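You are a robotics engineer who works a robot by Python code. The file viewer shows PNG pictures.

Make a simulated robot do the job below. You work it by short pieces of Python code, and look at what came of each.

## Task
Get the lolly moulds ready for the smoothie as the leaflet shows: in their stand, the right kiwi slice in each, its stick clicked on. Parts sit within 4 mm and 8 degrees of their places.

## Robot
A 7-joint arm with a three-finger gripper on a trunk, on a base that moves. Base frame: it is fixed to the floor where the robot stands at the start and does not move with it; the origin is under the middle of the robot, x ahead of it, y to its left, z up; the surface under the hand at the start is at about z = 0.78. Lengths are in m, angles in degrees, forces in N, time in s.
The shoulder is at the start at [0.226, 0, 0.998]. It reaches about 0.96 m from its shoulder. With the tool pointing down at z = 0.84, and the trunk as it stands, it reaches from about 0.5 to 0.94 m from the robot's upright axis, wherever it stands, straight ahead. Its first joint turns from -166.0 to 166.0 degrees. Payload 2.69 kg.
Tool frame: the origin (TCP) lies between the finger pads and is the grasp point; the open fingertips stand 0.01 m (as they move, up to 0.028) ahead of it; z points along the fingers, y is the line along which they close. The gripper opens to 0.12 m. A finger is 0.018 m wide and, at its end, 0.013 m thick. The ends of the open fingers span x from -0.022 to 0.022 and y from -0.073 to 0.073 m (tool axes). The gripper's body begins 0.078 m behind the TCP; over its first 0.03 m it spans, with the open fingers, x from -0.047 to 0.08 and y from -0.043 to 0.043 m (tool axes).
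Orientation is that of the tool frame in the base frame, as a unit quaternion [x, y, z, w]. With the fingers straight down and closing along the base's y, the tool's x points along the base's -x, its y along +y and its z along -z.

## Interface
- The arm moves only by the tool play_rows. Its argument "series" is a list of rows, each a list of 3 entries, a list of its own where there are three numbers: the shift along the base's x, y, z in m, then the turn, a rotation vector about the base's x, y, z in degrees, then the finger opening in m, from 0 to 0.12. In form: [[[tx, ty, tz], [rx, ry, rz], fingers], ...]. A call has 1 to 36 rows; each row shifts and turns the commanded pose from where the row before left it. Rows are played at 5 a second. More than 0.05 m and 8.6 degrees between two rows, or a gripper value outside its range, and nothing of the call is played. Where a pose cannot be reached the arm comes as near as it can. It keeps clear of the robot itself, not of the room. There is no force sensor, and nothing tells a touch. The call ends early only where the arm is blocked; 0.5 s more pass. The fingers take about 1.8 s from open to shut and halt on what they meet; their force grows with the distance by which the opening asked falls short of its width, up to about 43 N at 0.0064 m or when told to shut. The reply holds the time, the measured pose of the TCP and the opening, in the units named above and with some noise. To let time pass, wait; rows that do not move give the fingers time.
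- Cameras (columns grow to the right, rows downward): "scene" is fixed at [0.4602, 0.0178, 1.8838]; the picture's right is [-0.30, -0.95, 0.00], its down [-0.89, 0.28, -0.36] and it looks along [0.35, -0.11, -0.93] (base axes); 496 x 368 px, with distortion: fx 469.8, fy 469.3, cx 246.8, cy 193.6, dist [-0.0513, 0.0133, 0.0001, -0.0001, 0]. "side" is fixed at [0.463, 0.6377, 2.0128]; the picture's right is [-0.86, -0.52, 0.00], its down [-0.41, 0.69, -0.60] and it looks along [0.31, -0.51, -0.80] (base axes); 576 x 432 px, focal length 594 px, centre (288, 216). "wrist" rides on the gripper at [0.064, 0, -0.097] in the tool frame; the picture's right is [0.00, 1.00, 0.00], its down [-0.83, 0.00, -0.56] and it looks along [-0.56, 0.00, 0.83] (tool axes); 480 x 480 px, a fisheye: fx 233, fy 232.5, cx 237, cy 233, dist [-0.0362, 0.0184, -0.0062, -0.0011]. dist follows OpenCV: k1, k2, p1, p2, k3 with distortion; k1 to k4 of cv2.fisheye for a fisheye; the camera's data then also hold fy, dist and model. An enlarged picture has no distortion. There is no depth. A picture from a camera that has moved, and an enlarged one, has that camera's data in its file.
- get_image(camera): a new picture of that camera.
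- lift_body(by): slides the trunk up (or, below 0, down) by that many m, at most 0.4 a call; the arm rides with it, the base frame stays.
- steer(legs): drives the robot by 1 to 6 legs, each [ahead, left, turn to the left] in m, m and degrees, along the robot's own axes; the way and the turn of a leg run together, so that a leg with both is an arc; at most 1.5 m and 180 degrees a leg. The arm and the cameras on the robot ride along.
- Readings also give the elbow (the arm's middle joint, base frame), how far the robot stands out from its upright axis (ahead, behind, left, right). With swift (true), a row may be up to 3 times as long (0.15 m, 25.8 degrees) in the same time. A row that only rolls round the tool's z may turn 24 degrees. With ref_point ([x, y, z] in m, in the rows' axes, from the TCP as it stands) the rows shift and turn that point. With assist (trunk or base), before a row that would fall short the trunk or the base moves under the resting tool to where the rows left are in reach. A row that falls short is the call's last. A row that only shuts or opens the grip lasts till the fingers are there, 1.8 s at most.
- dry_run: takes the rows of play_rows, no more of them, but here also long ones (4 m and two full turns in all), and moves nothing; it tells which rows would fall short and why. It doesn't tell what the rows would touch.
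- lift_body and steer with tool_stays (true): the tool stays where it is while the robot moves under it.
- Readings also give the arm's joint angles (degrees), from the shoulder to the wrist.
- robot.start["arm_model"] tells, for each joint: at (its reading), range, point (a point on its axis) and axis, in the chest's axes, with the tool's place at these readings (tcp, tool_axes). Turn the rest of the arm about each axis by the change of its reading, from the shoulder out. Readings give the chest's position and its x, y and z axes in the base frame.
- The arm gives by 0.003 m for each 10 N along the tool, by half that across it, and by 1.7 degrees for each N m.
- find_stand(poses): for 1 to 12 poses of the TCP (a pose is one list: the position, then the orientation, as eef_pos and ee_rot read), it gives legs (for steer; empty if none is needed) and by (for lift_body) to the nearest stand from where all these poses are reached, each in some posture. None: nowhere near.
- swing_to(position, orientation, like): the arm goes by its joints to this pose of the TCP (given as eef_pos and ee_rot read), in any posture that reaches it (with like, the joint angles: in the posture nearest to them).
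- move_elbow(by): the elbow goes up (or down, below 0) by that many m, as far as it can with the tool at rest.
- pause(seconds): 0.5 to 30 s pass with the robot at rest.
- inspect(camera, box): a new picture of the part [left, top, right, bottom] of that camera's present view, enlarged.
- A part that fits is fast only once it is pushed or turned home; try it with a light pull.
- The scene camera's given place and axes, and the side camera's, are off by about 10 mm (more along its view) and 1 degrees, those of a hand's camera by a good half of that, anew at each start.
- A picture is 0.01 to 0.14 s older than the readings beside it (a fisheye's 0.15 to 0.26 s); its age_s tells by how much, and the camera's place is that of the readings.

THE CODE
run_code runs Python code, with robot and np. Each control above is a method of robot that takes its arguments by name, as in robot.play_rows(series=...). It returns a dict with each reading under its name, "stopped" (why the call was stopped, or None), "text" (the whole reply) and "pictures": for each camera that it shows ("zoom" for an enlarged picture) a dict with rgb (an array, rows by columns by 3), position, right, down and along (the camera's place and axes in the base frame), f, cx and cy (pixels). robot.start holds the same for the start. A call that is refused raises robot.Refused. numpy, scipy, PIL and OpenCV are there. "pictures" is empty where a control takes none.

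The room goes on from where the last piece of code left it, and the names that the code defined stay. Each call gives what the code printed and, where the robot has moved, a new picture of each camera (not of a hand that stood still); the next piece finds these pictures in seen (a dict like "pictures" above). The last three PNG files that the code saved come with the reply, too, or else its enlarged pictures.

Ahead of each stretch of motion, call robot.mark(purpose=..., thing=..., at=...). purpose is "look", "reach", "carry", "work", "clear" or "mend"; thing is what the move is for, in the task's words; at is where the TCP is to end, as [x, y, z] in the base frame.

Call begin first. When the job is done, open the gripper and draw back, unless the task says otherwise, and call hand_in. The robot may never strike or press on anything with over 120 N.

Request:
begin()

```text
The code runs in /workdir/runs/start0.
time_s: 0.0
eef_pos: [0.5474, -0.1606, 1.097]
ee_rot: [0.0, 1.0, 0.0, 0.0]
finger_gap: 0.12
joint angles: [-34.6, 114.6, 53.7, 105.6, 53.3, 114.0, 92.7]
elbow: [0.5043, 0.1563, 1.1663]
trunk travel left (down, up): [-0.575, 0.038]
robot x, y, heading: [-0.0019, 0.0025, -0.2]
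stands out: [0.601, 0.306, 0.306, 0.306]
chest position: [0.1261, -0.0008, 0.9991]
chest axes: [[1.0, 0.0, 0.0], [0.0, 1.0, 0.0], [0.0, 0.0, 1.0]]
at 0 s; pictures: scene, wrist, side
```

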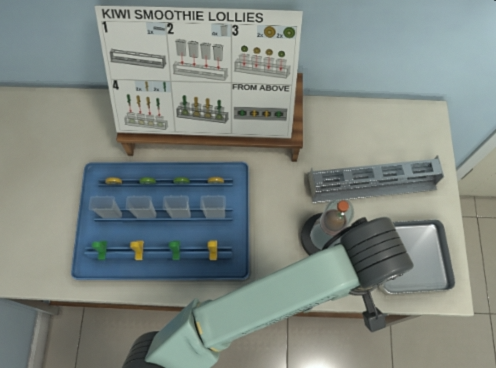

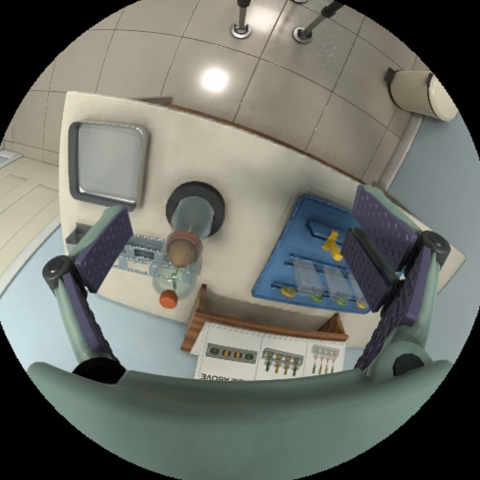

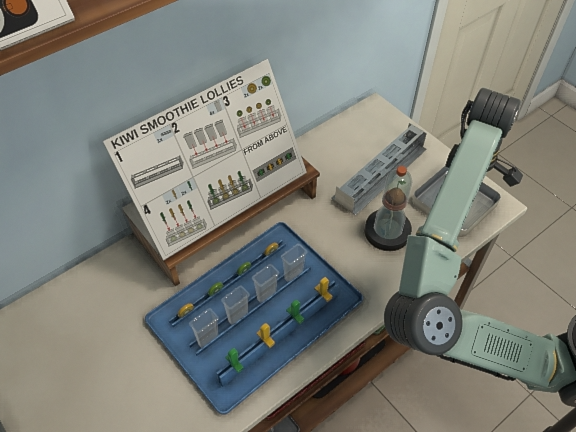

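```python
from PIL import Image
import cv2, json
print({k:v for k,v in robot.start.items() if k not in('pictures','text')})
def save(p,name):
    Image.fromarray(np.asarray(p['rgb']).astype(np.uint8)).save(name)
r=robot.inspect(camera='scene',box=[90,0,310,150])
print({k:v for k,v in r['pictures']['zoom'].items() if k!='rgb'}, r['pictures']['zoom']['rgb'].shape)
save(r['pictures']['zoom'],'a.png')
r=robot.inspect(camera='scene',box=[65,150,260,290]);save(r['pictures']['zoom'],'b.png')
r=robot.inspect(camera='scene',box=[295,140,460,270]);save(r['pictures']['zoom'],'c.png')
```

```text
{'stopped': None, 'time_s': 0.0, 'eef_pos': [0.5474, -0.1606, 1.097], 'ee_rot': [0.0, 1.0, 0.0, 0.0], 'finger_gap': 0.12, 'joint angles': [-34.6, 114.6, 53.7, 105.6, 53.3, 114.0, 92.7], 'elbow': [0.5043, 0.1563, 1.1663], 'trunk travel left (down, up)': [-0.575, 0.038], 'robot x, y, heading': [-0.0019, 0.0025, -0.2], 'stands out': [0.601, 0.306, 0.306, 0.306], 'chest position': [0.1261, -0.0008, 0.9991], 'chest axes': [[1.0, 0.0, 0.0], [0.0, 1.0, 0.0], [0.0, 0.0, 1.0]], 'arm_model': {'at': [-34.56, 114.58, 53.68, 105.64, 53.32, 113.97, 92.72], 'range': [[-164.0, 164.0], [-66.0, 124.0], [-147.0, 147.0], [2.0, 147.0], [-164.0, 164.0], [-115.0, 115.0], [-172.0, 172.0]], 'point': [[0.1, 0.0, 0.1], [0.1, 0.0, 0.0], [0.1809, 0.0557, 0.0449], [0.3786, 0.1574, 0.1687], [0.4114, 0.0621, 0.2348], [0.4219, -0.1613, 0.3344], [0.4219, -0.1613, 0.2644]], 'axis': [[0.0, 0.0, -1.0], [0.5673, -0.8235, 0.0], [0.7489, 0.5159, 0.4159], [0.612, -0.2977, -0.7327], [0.0428, -0.9126, 0.4066], [0.9989, 0.0468, -0.0001], [-0.0001, -0.0004, -1.0]], 'slides': [False, False, False, False, False, False, False], 'tcp': [0.4218, -0.1614, 0.099], 'tool_axes': [[-1.0, 0.0006, 0.0001], [0.0006, 1.0, -0.0004], [-0.0001, -0.0004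, -1.0]]}}
{'position': array([0.4602, 0.0178, 1.8838]), 'right': array([-0.305 , -0.9523,  0.    ]), 'down': array([-0.8873,  0.2842, -0.3632]), 'along': array([ 0.3459, -0.1108, -0.9317]), 'f': 1046.0, 'cx': 353.8, 'cy': 440.8, 'age_s': 0.095} (369, 496, 3)
at 0 s; pictures: a.png, b.png, c.png
```

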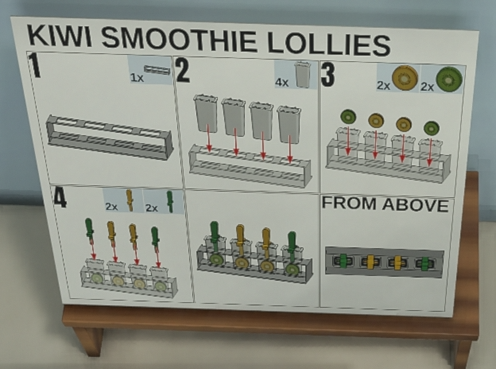

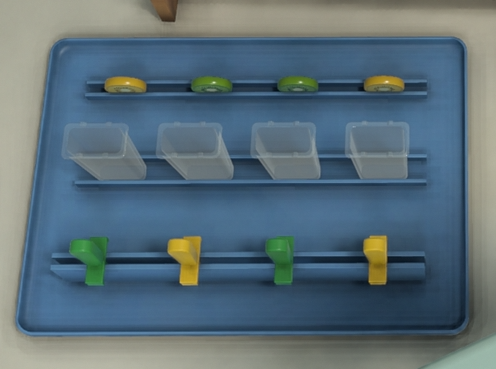

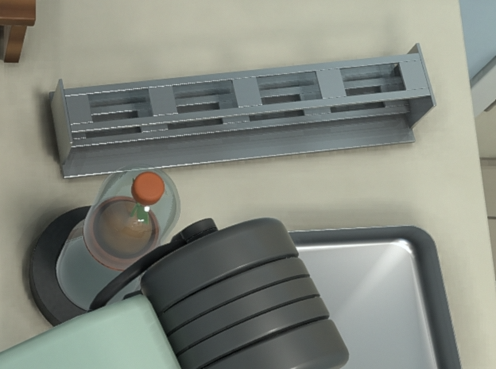

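```python
def zoom(cam,box,name=None,scale=2):
    r=robot.inspect(camera=cam,box=box);p=r['pictures']['zoom']
    if name:
        im=Image.fromarray(np.asarray(p['rgb']).astype(np.uint8))
        im.resize((im.width*scale,im.height*scale),Image.BICUBIC).save(name)
    return p
zoom('scene',[228,18,308,84],'a.png');zoom('scene',[105,76,185,136],'b.png');zoom('scene',[168,76,300,136],'c.png')
```

```text
at 0 s; pictures: a.png, b.png, c.png
```

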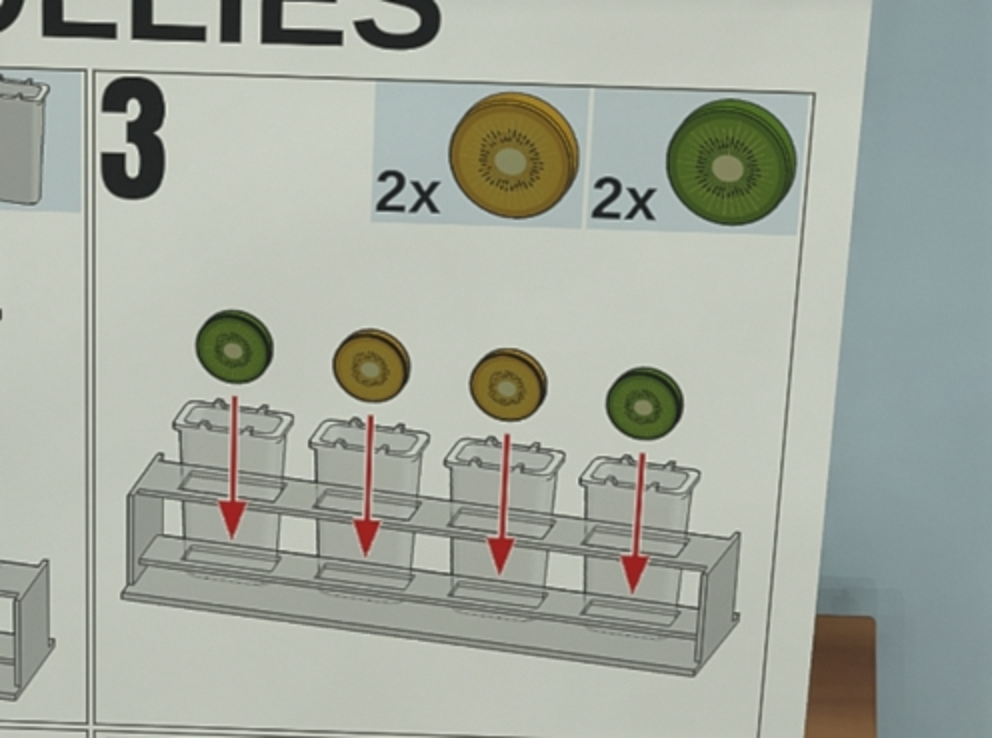

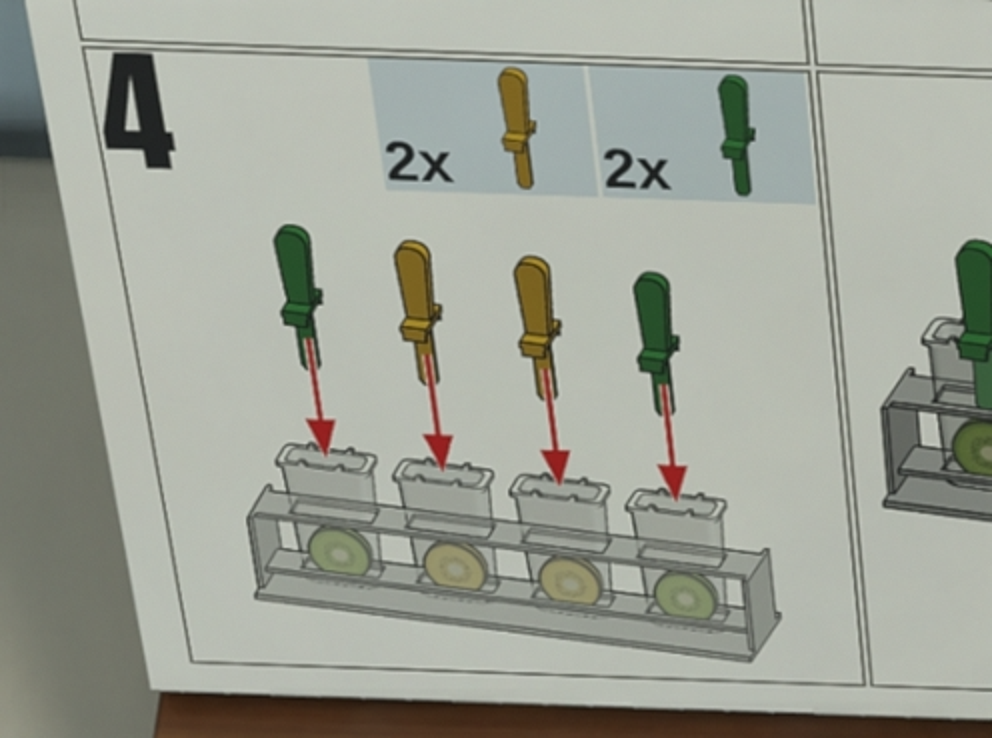

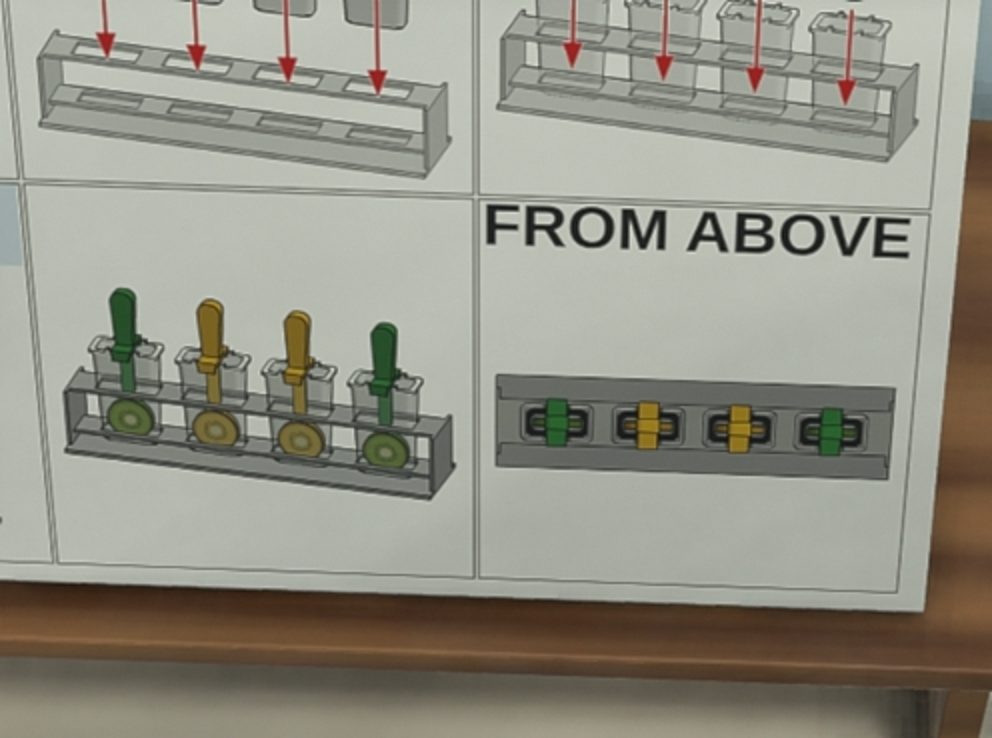

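```python
zoom('side',[160,230,350,400],'a.png');zoom('side',[320,115,450,260],'b.png');zoom('side',[195,310,291,390],'c.png')
```

```text
at 0 s; pictures: a.png, b.png, c.png
```

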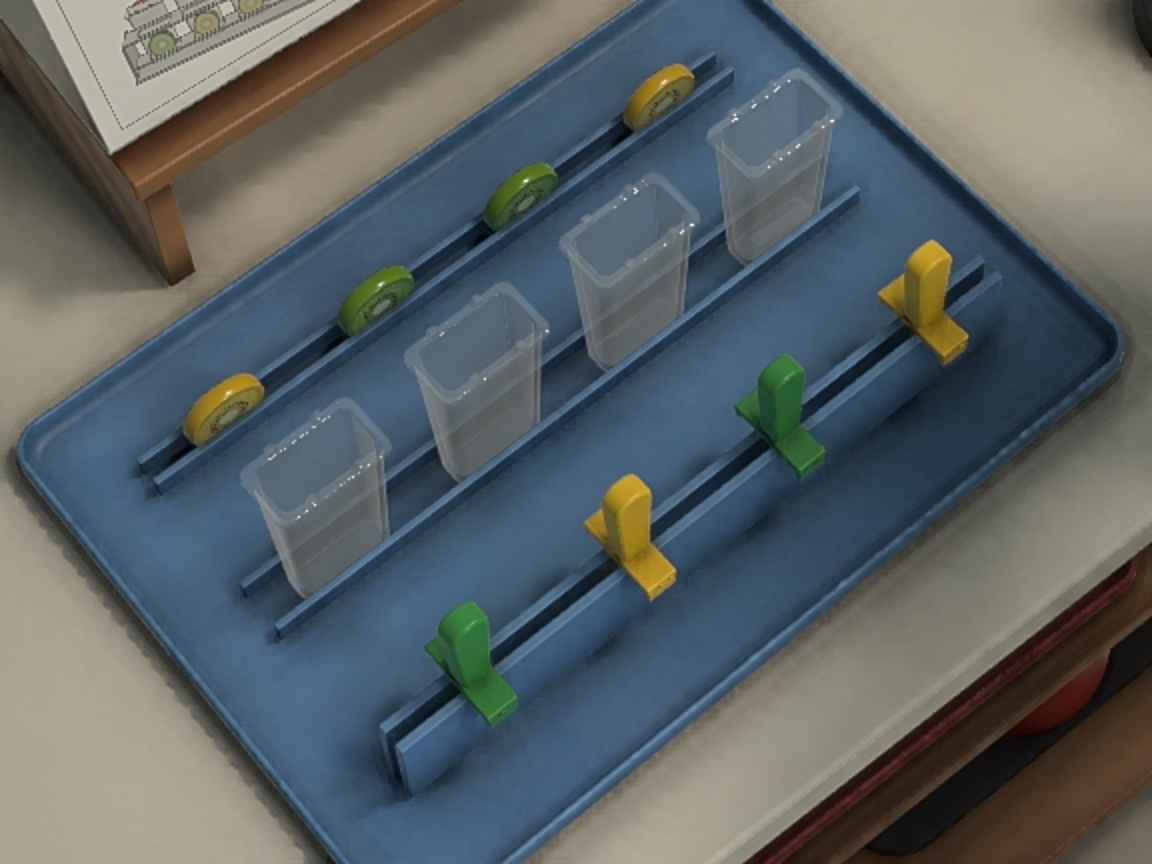

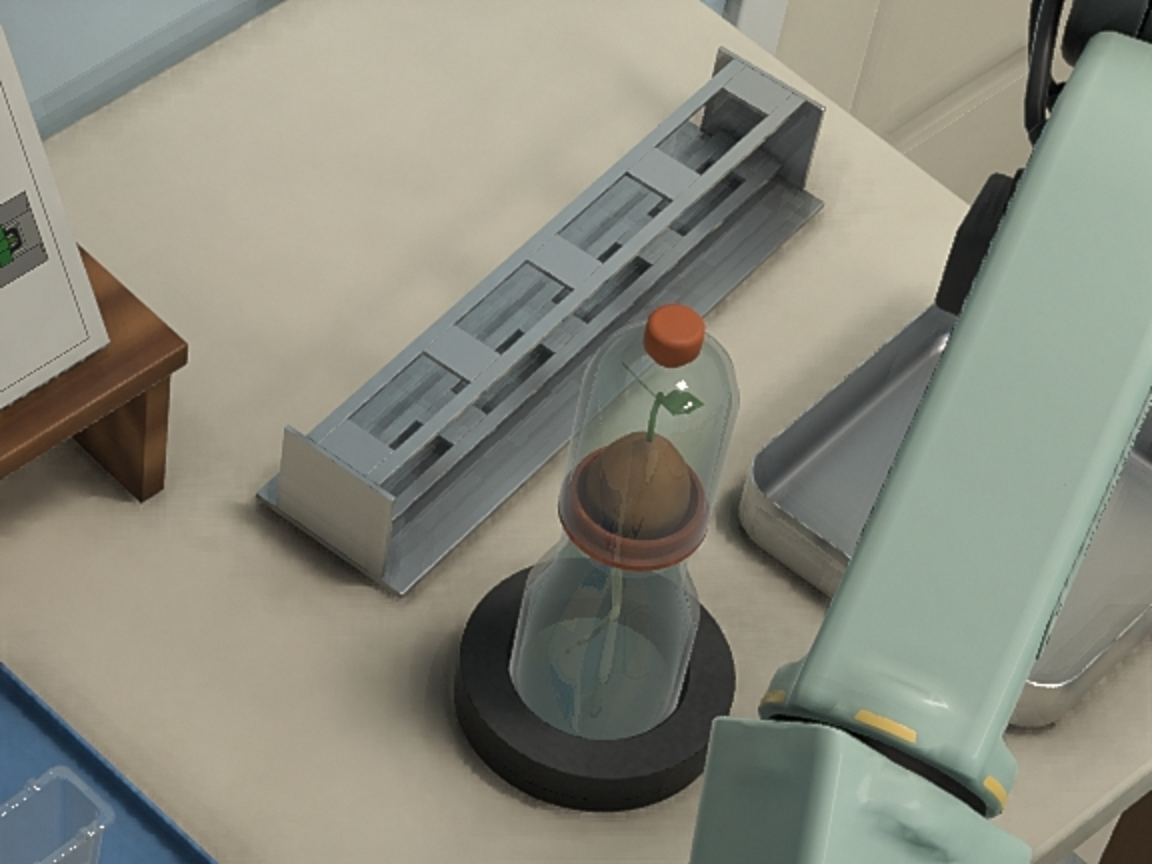

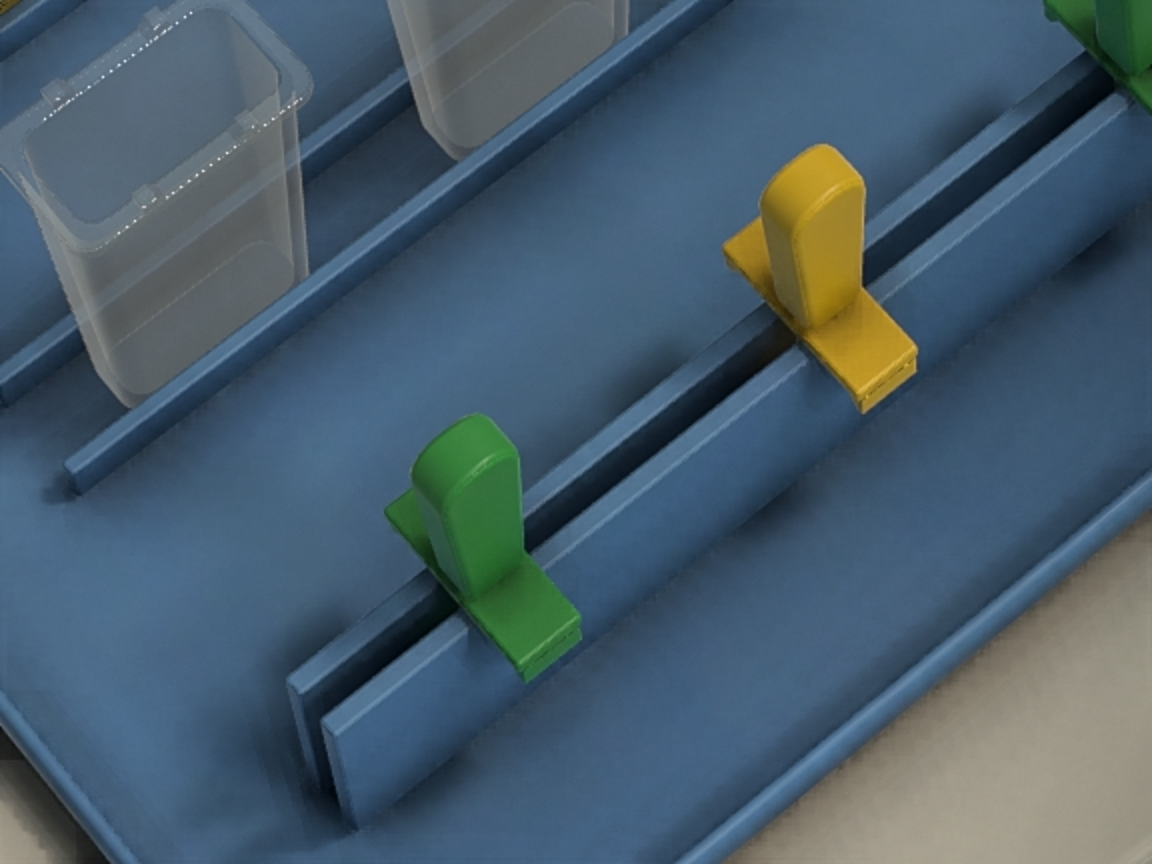

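```python
zoom('scene',[100,18,232,84],'a.png');zoom('scene',[168,86,234,132],'b.png');zoom('scene',[230,96,296,132],'c.png')
```

```text
at 0 s; pictures: a.png, b.png, c.png
```

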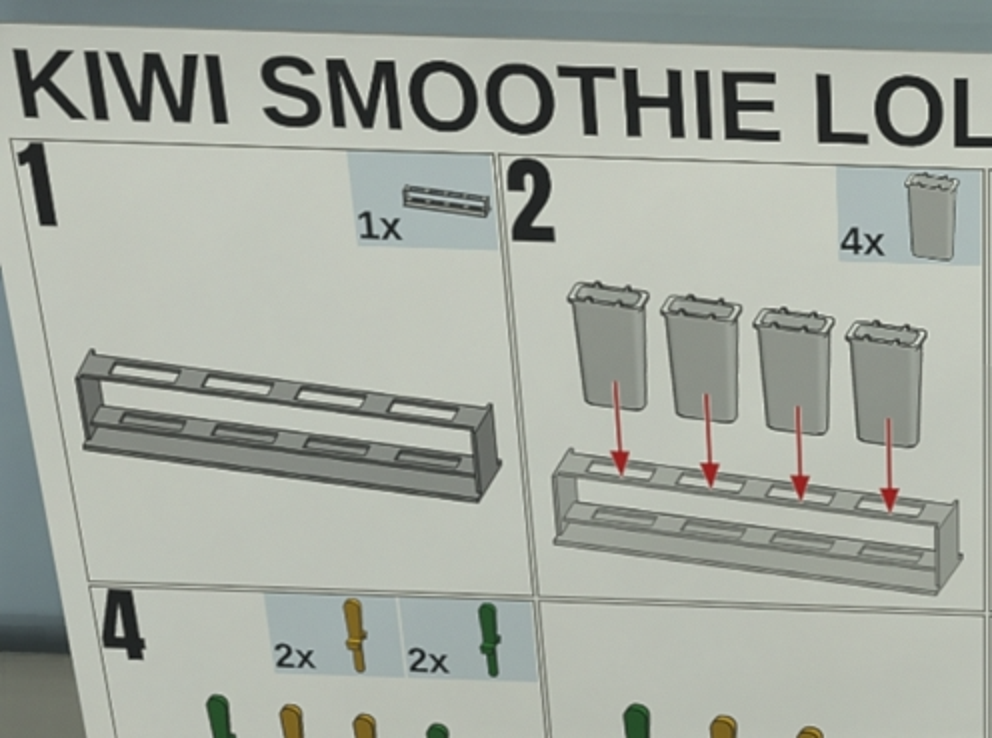

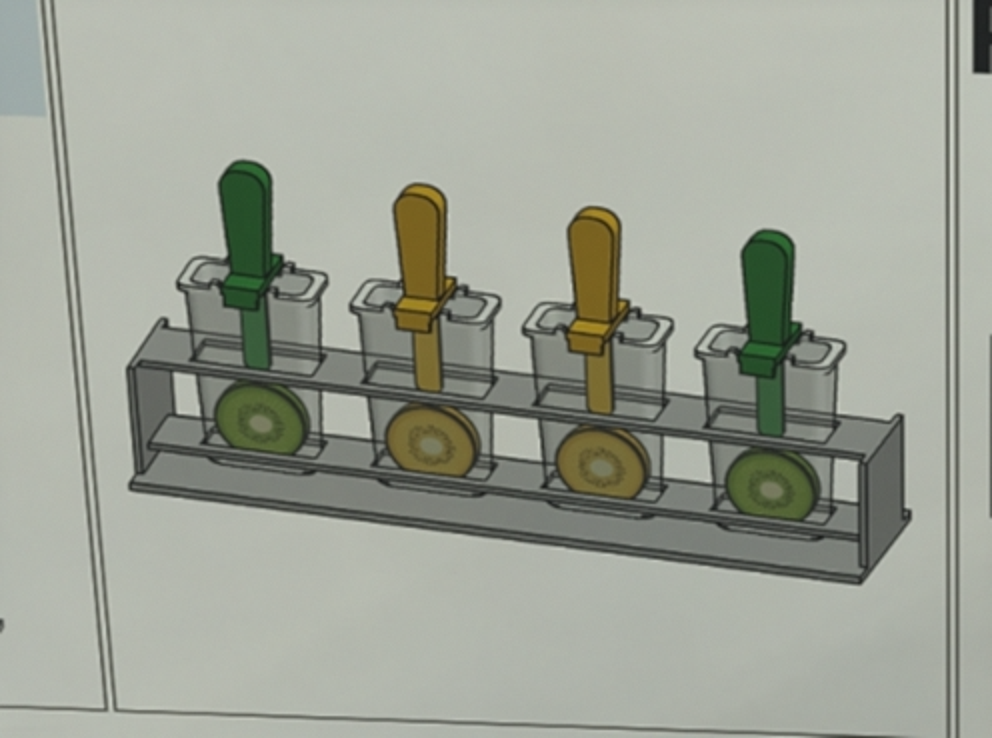

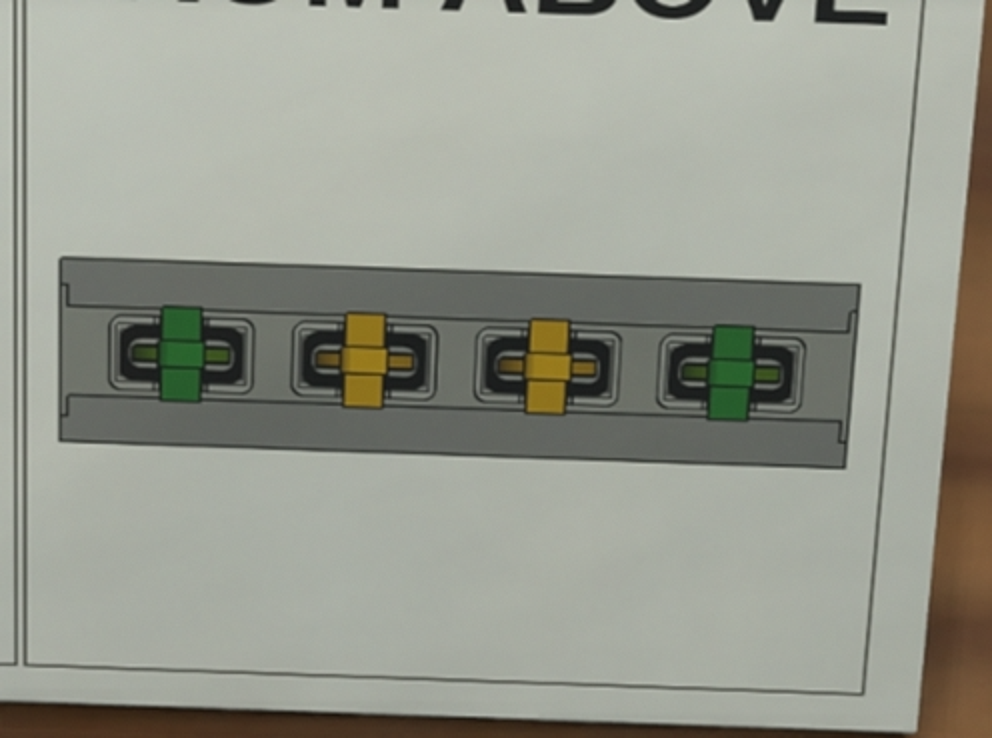

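```python
p=zoom('wrist',[50,170,230,330],'a.png');zoom('wrist',[240,180,400,330],'b.png')
print({k:v for k,v in p.items() if k!='rgb'})
w=robot.start['pictures']['wrist'];print({k:v for k,v in w.items() if k!='rgb'})
for c in ('scene','side'):print({k:v for k,v in robot.start['pictures'][c].items() if k!='rgb'})
Image.fromarray(w['rgb']).resize((1200,1200),Image.BICUBIC).save('c.png')
```

```text
{'position': array([ 0.4818, -0.1611,  1.1932]), 'right': array([-4.e-03,  1.e+00, -6.e-04]), 'down': array([0.8316, 0.0037, 0.5554]), 'along': array([ 0.5554,  0.0016, -0.8316]), 'f': 418.4, 'cx': 492.3, 'cy': 190.1, 'age_s': 0.187}
{'position': array([ 0.4818, -0.1611,  1.1932]), 'right': array([-4.e-03,  1.e+00, -6.e-04]), 'down': array([0.8316, 0.0037, 0.5554]), 'along': array([ 0.5554,  0.0016, -0.8316]), 'f': 233.0, 'cx': 237.0, 'cy': 233.0, 'fy': 232.5, 'dist': array([-0.0362,  0.0184, -0.0062, -0.0011]), 'model': 'fisheye', 'age_s': 0.187}
{'position': array([0.4602, 0.0178, 1.8838]), 'right': array([-0.305 , -0.9523,  0.    ]), 'down': array([-0.8873,  0.2842, -0.3632]), 'along': array([ 0.3459, -0.1108, -0.9317]), 'f': 469.8, 'cx': 246.8, 'cy': 193.6, 'fy': 469.3, 'dist': array([-0.0513,  0.0133,  0.0001, -0.0001,  0.    ]), 'model': 'radial', 'age_s': 0.095}
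{'position': array([0.463 , 0.6377, 2.0128]), 'right': array([-0.856, -0.517,  0.   ]), 'down': array([-0.4142,  0.6858, -0.5984]), 'along': array([ 0.3093, -0.5122, -0.8012]), 'f': 593.5, 'cx': 288.0, 'cy': 216.0, 'age_s': 0.115}
at 0 s; pictures: a.png, b.png, c.png
```

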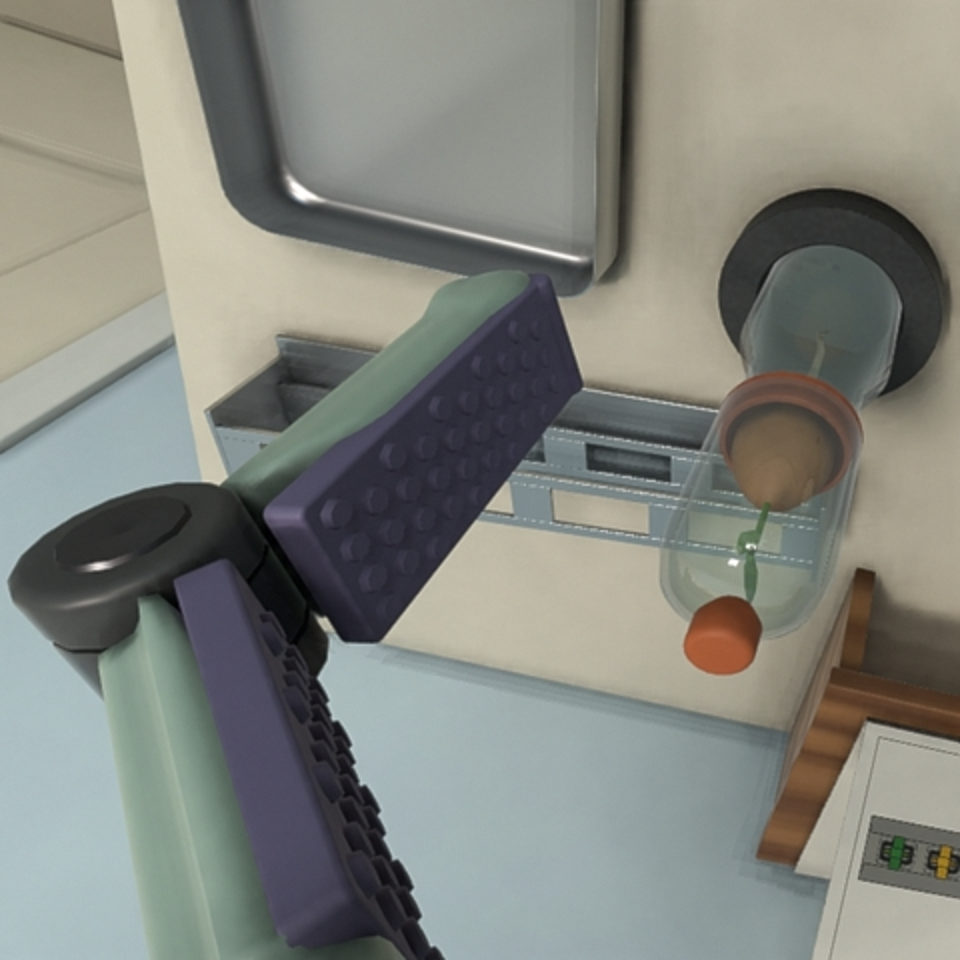

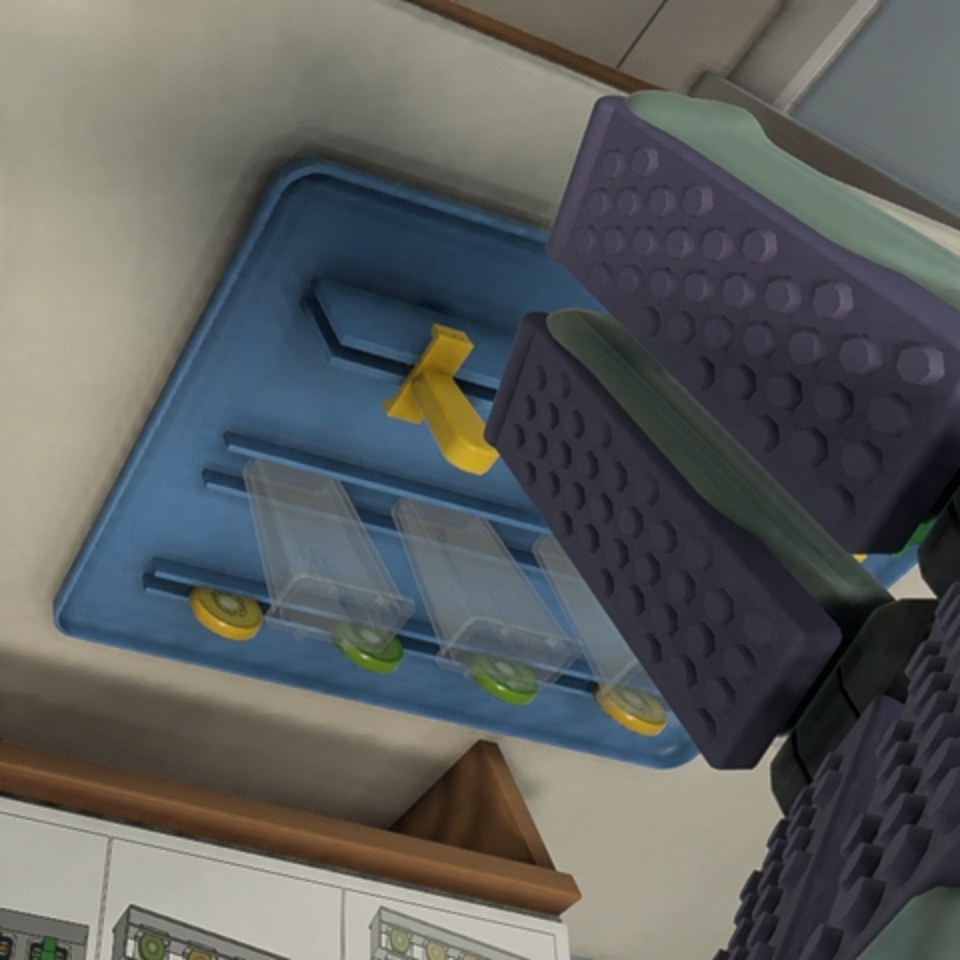

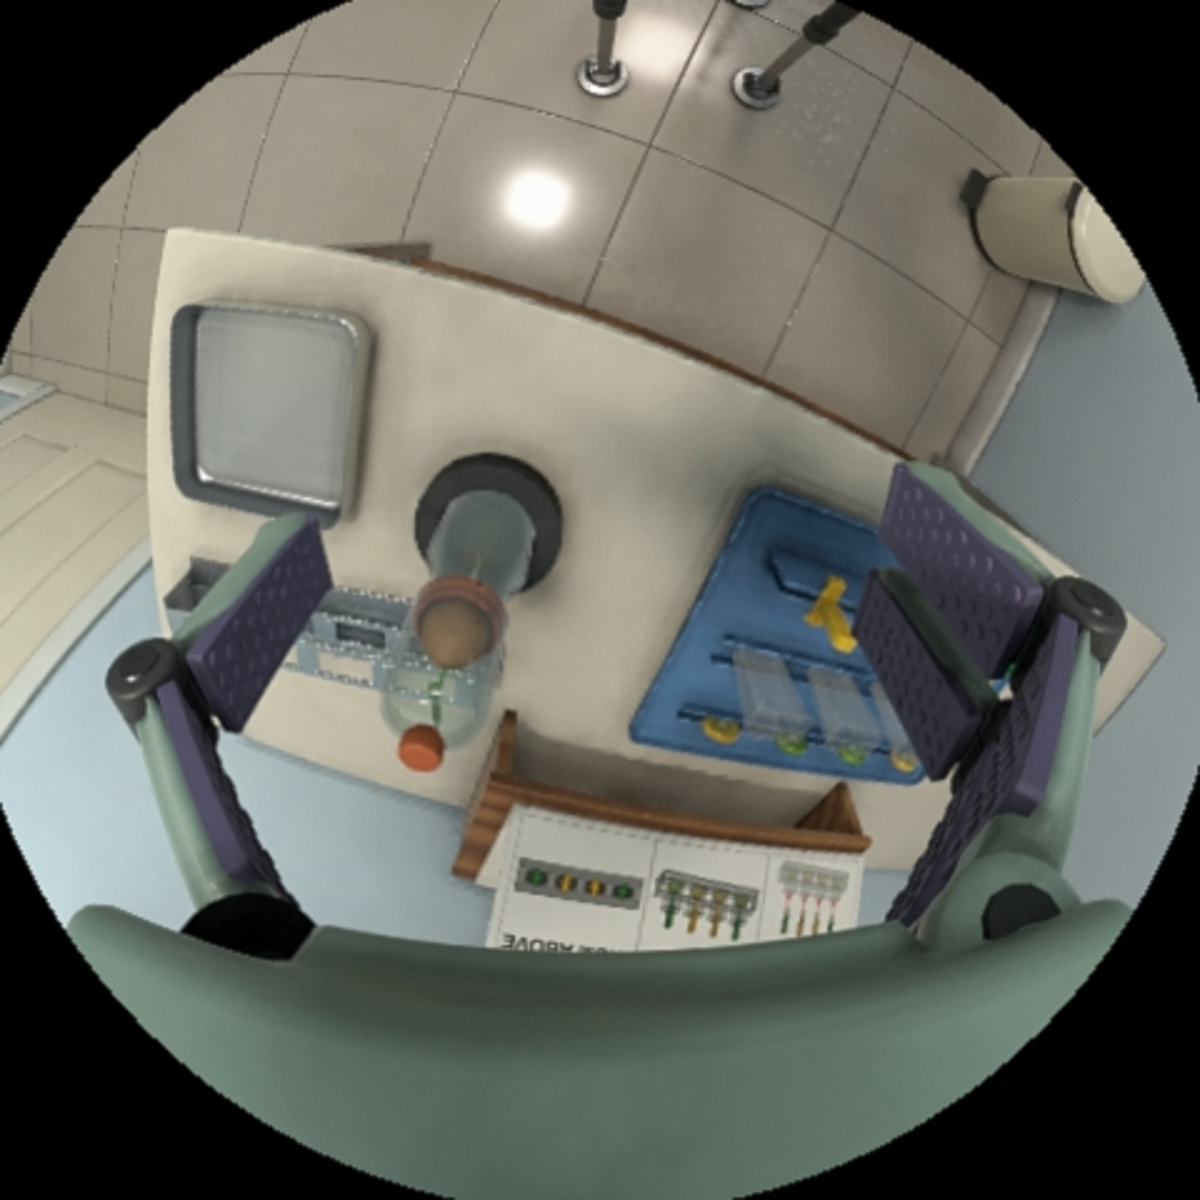

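```python
from PIL import ImageDraw
from scipy.spatial.transform import Rotation as Rot
from scipy.optimize import least_squares
Z={}
def zz(key,cam,box,name=None,scale=2):
    p=dict(zoom(cam,box,name,scale));p['cam']=cam;p['scale']=scale;p['box']=box
    Z[key]=p;return p
zz('sc_st1','scene',[300,152,382,213],'a.png');zz('sc_st2','scene',[368,145,450,206],'b.png');zz('si_st1','side',[325,150,421,222],'c.png')
```

```text
at 0 s; pictures: a.png, b.png, c.png
```

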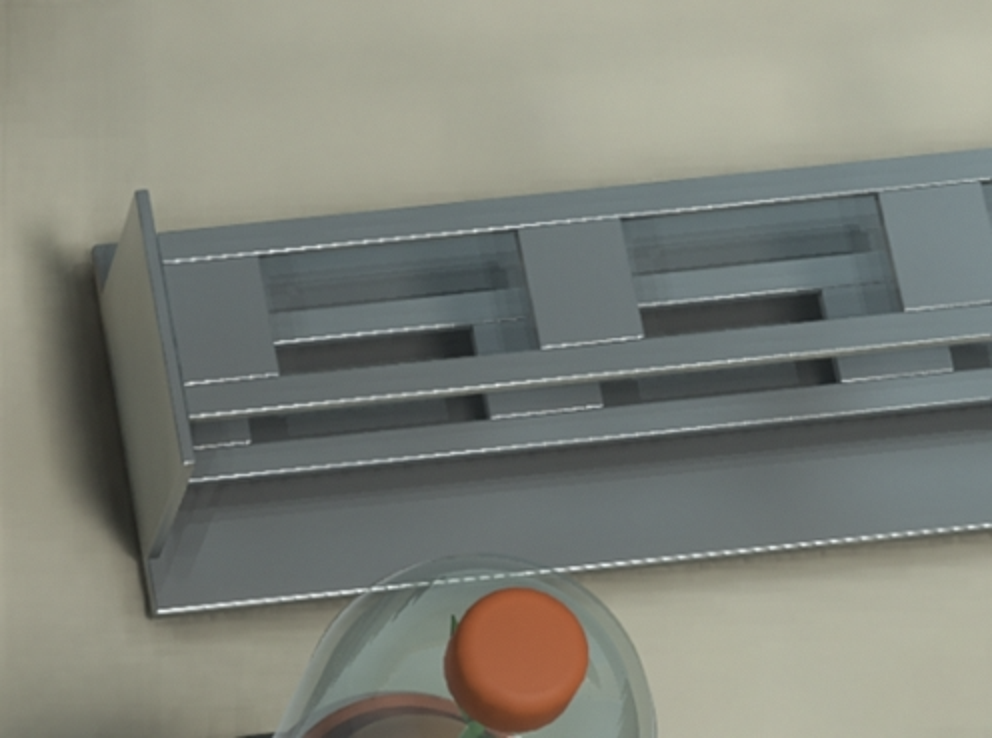

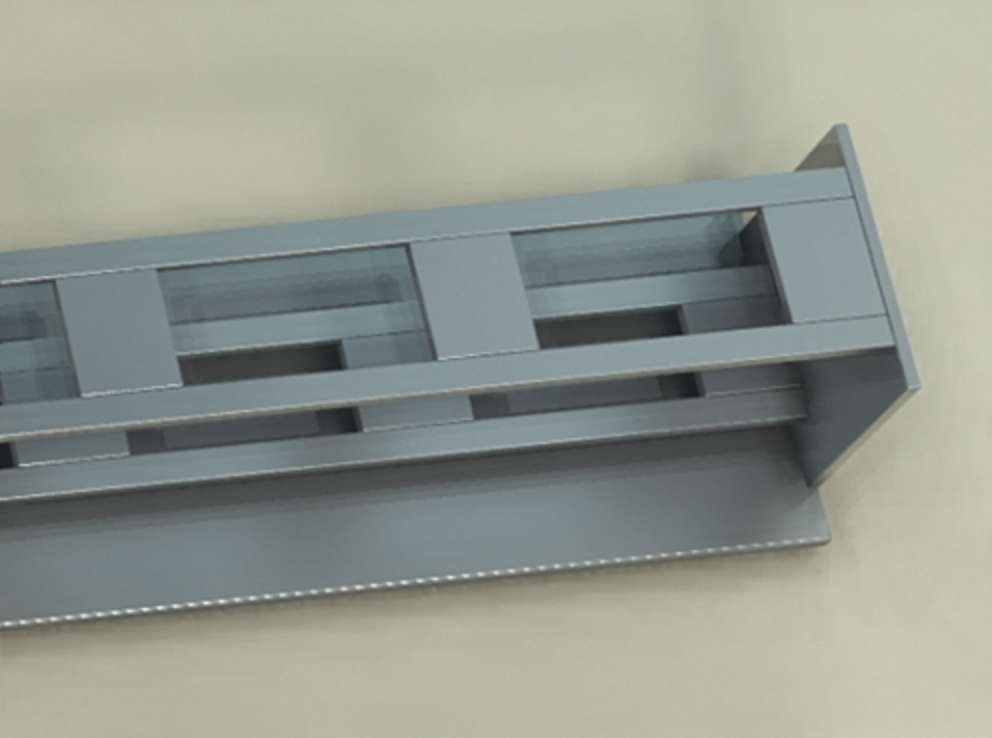

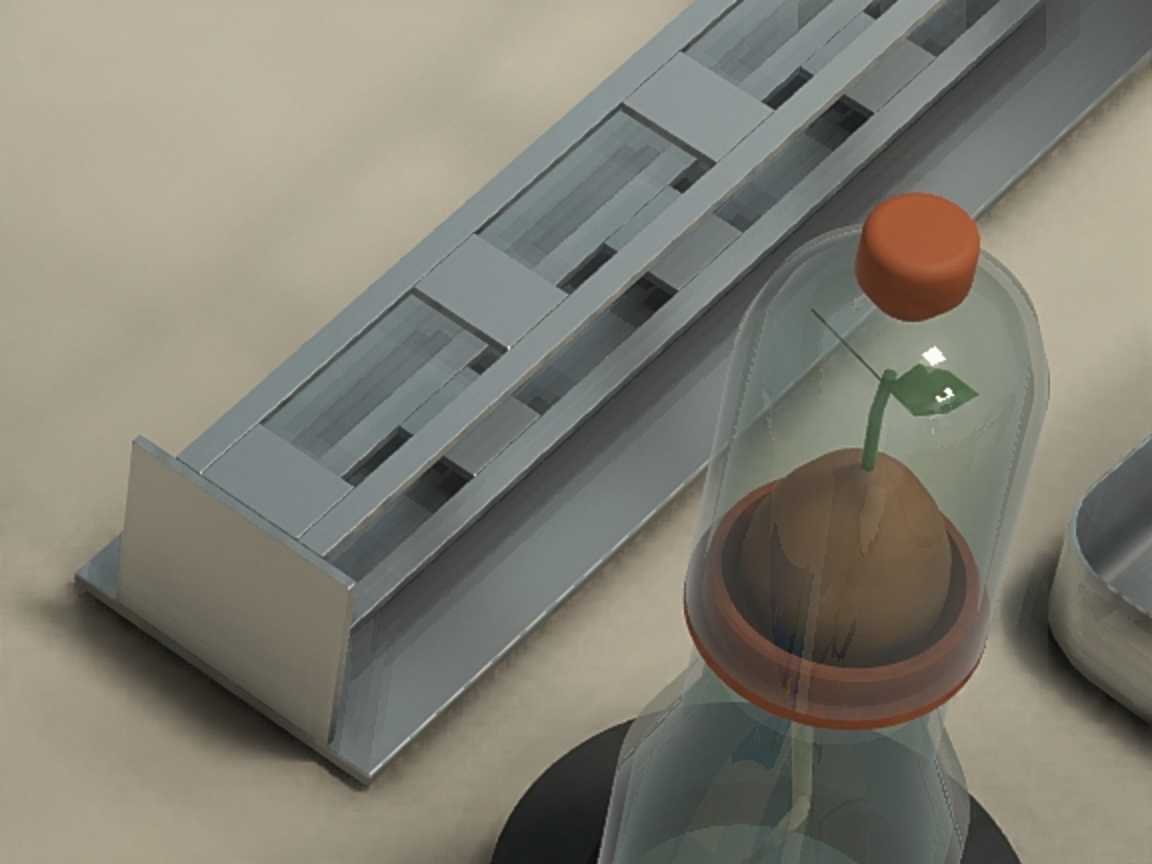

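```python
zz('si_st2','side',[350,115,446,187],'a.png');zz('sc_tr1','scene',[160,165,242,226],'b.png');zz('si_tr1','side',[240,230,336,302],'c.png')
```

```text
at 0 s; pictures: a.png, b.png, c.png
```

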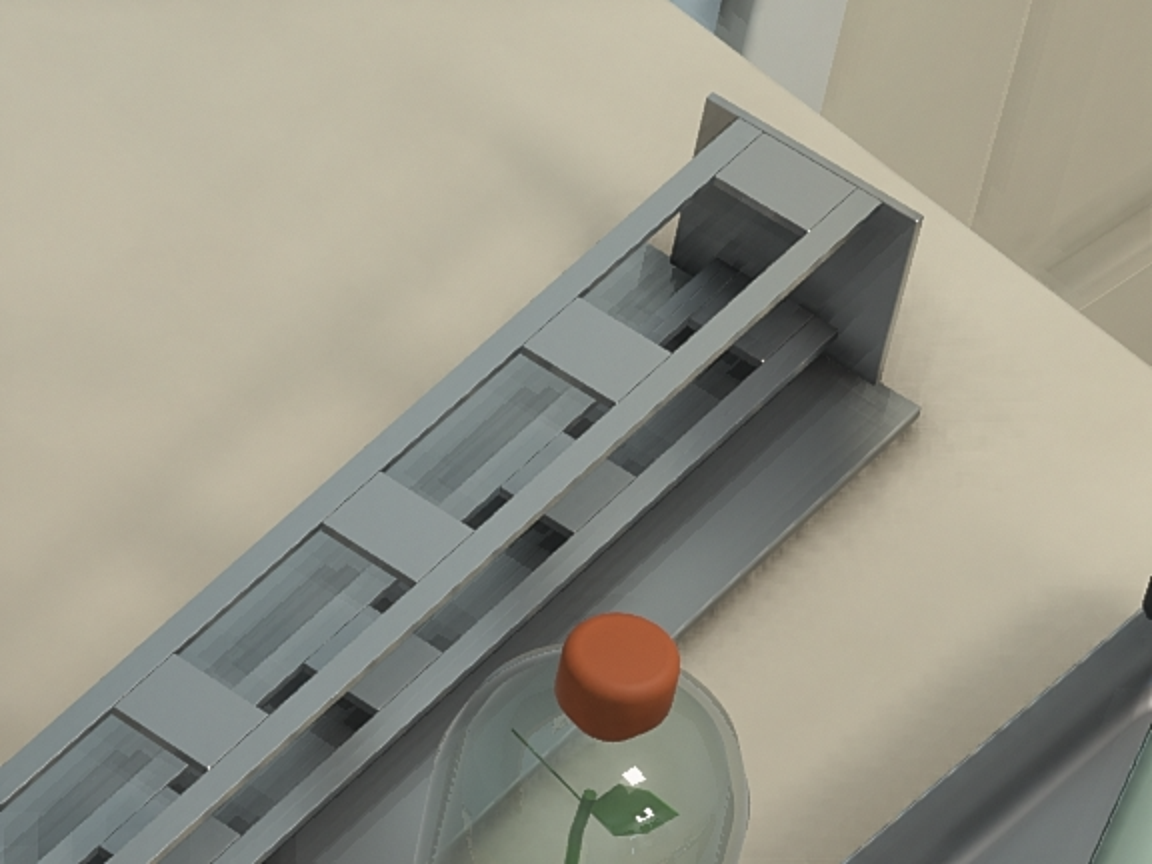

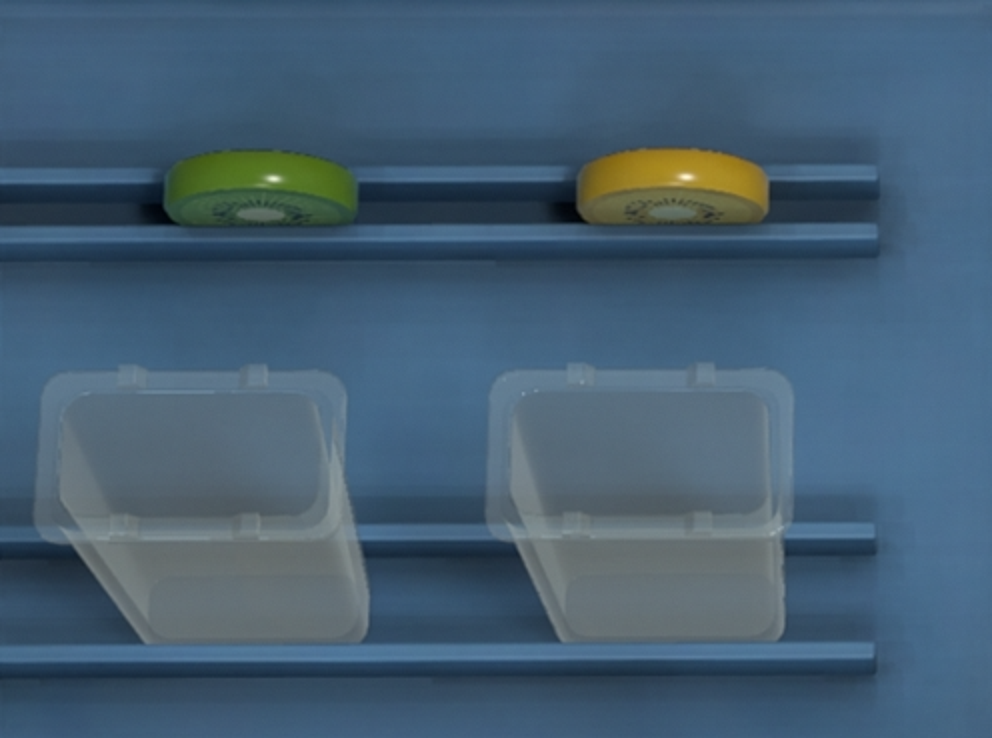

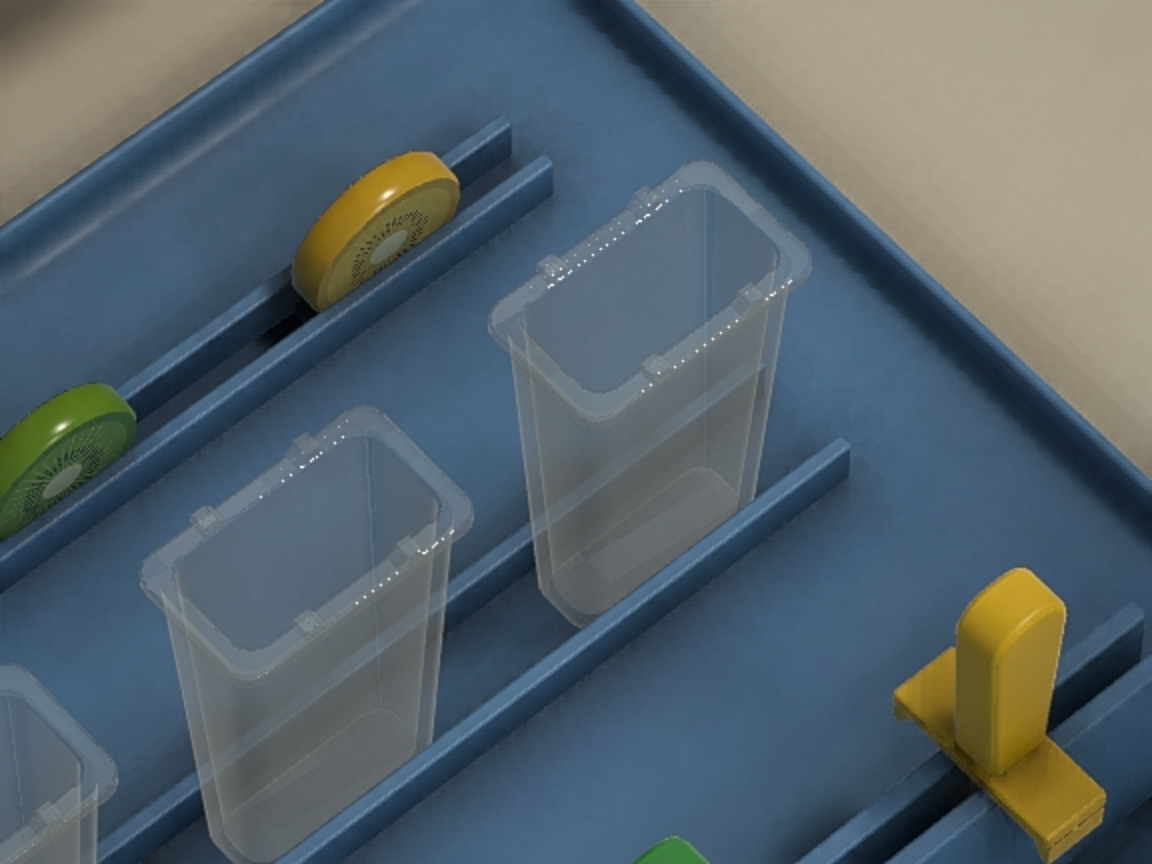

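```python
zz('sc_tr2','scene',[80,165,162,226],'a.png');zz('si_tr2','side',[165,275,261,347],'b.png');zz('sc_tr3','scene',[160,220,242,281],'c.png')
```

```text
at 0 s; pictures: a.png, b.png, c.png
```

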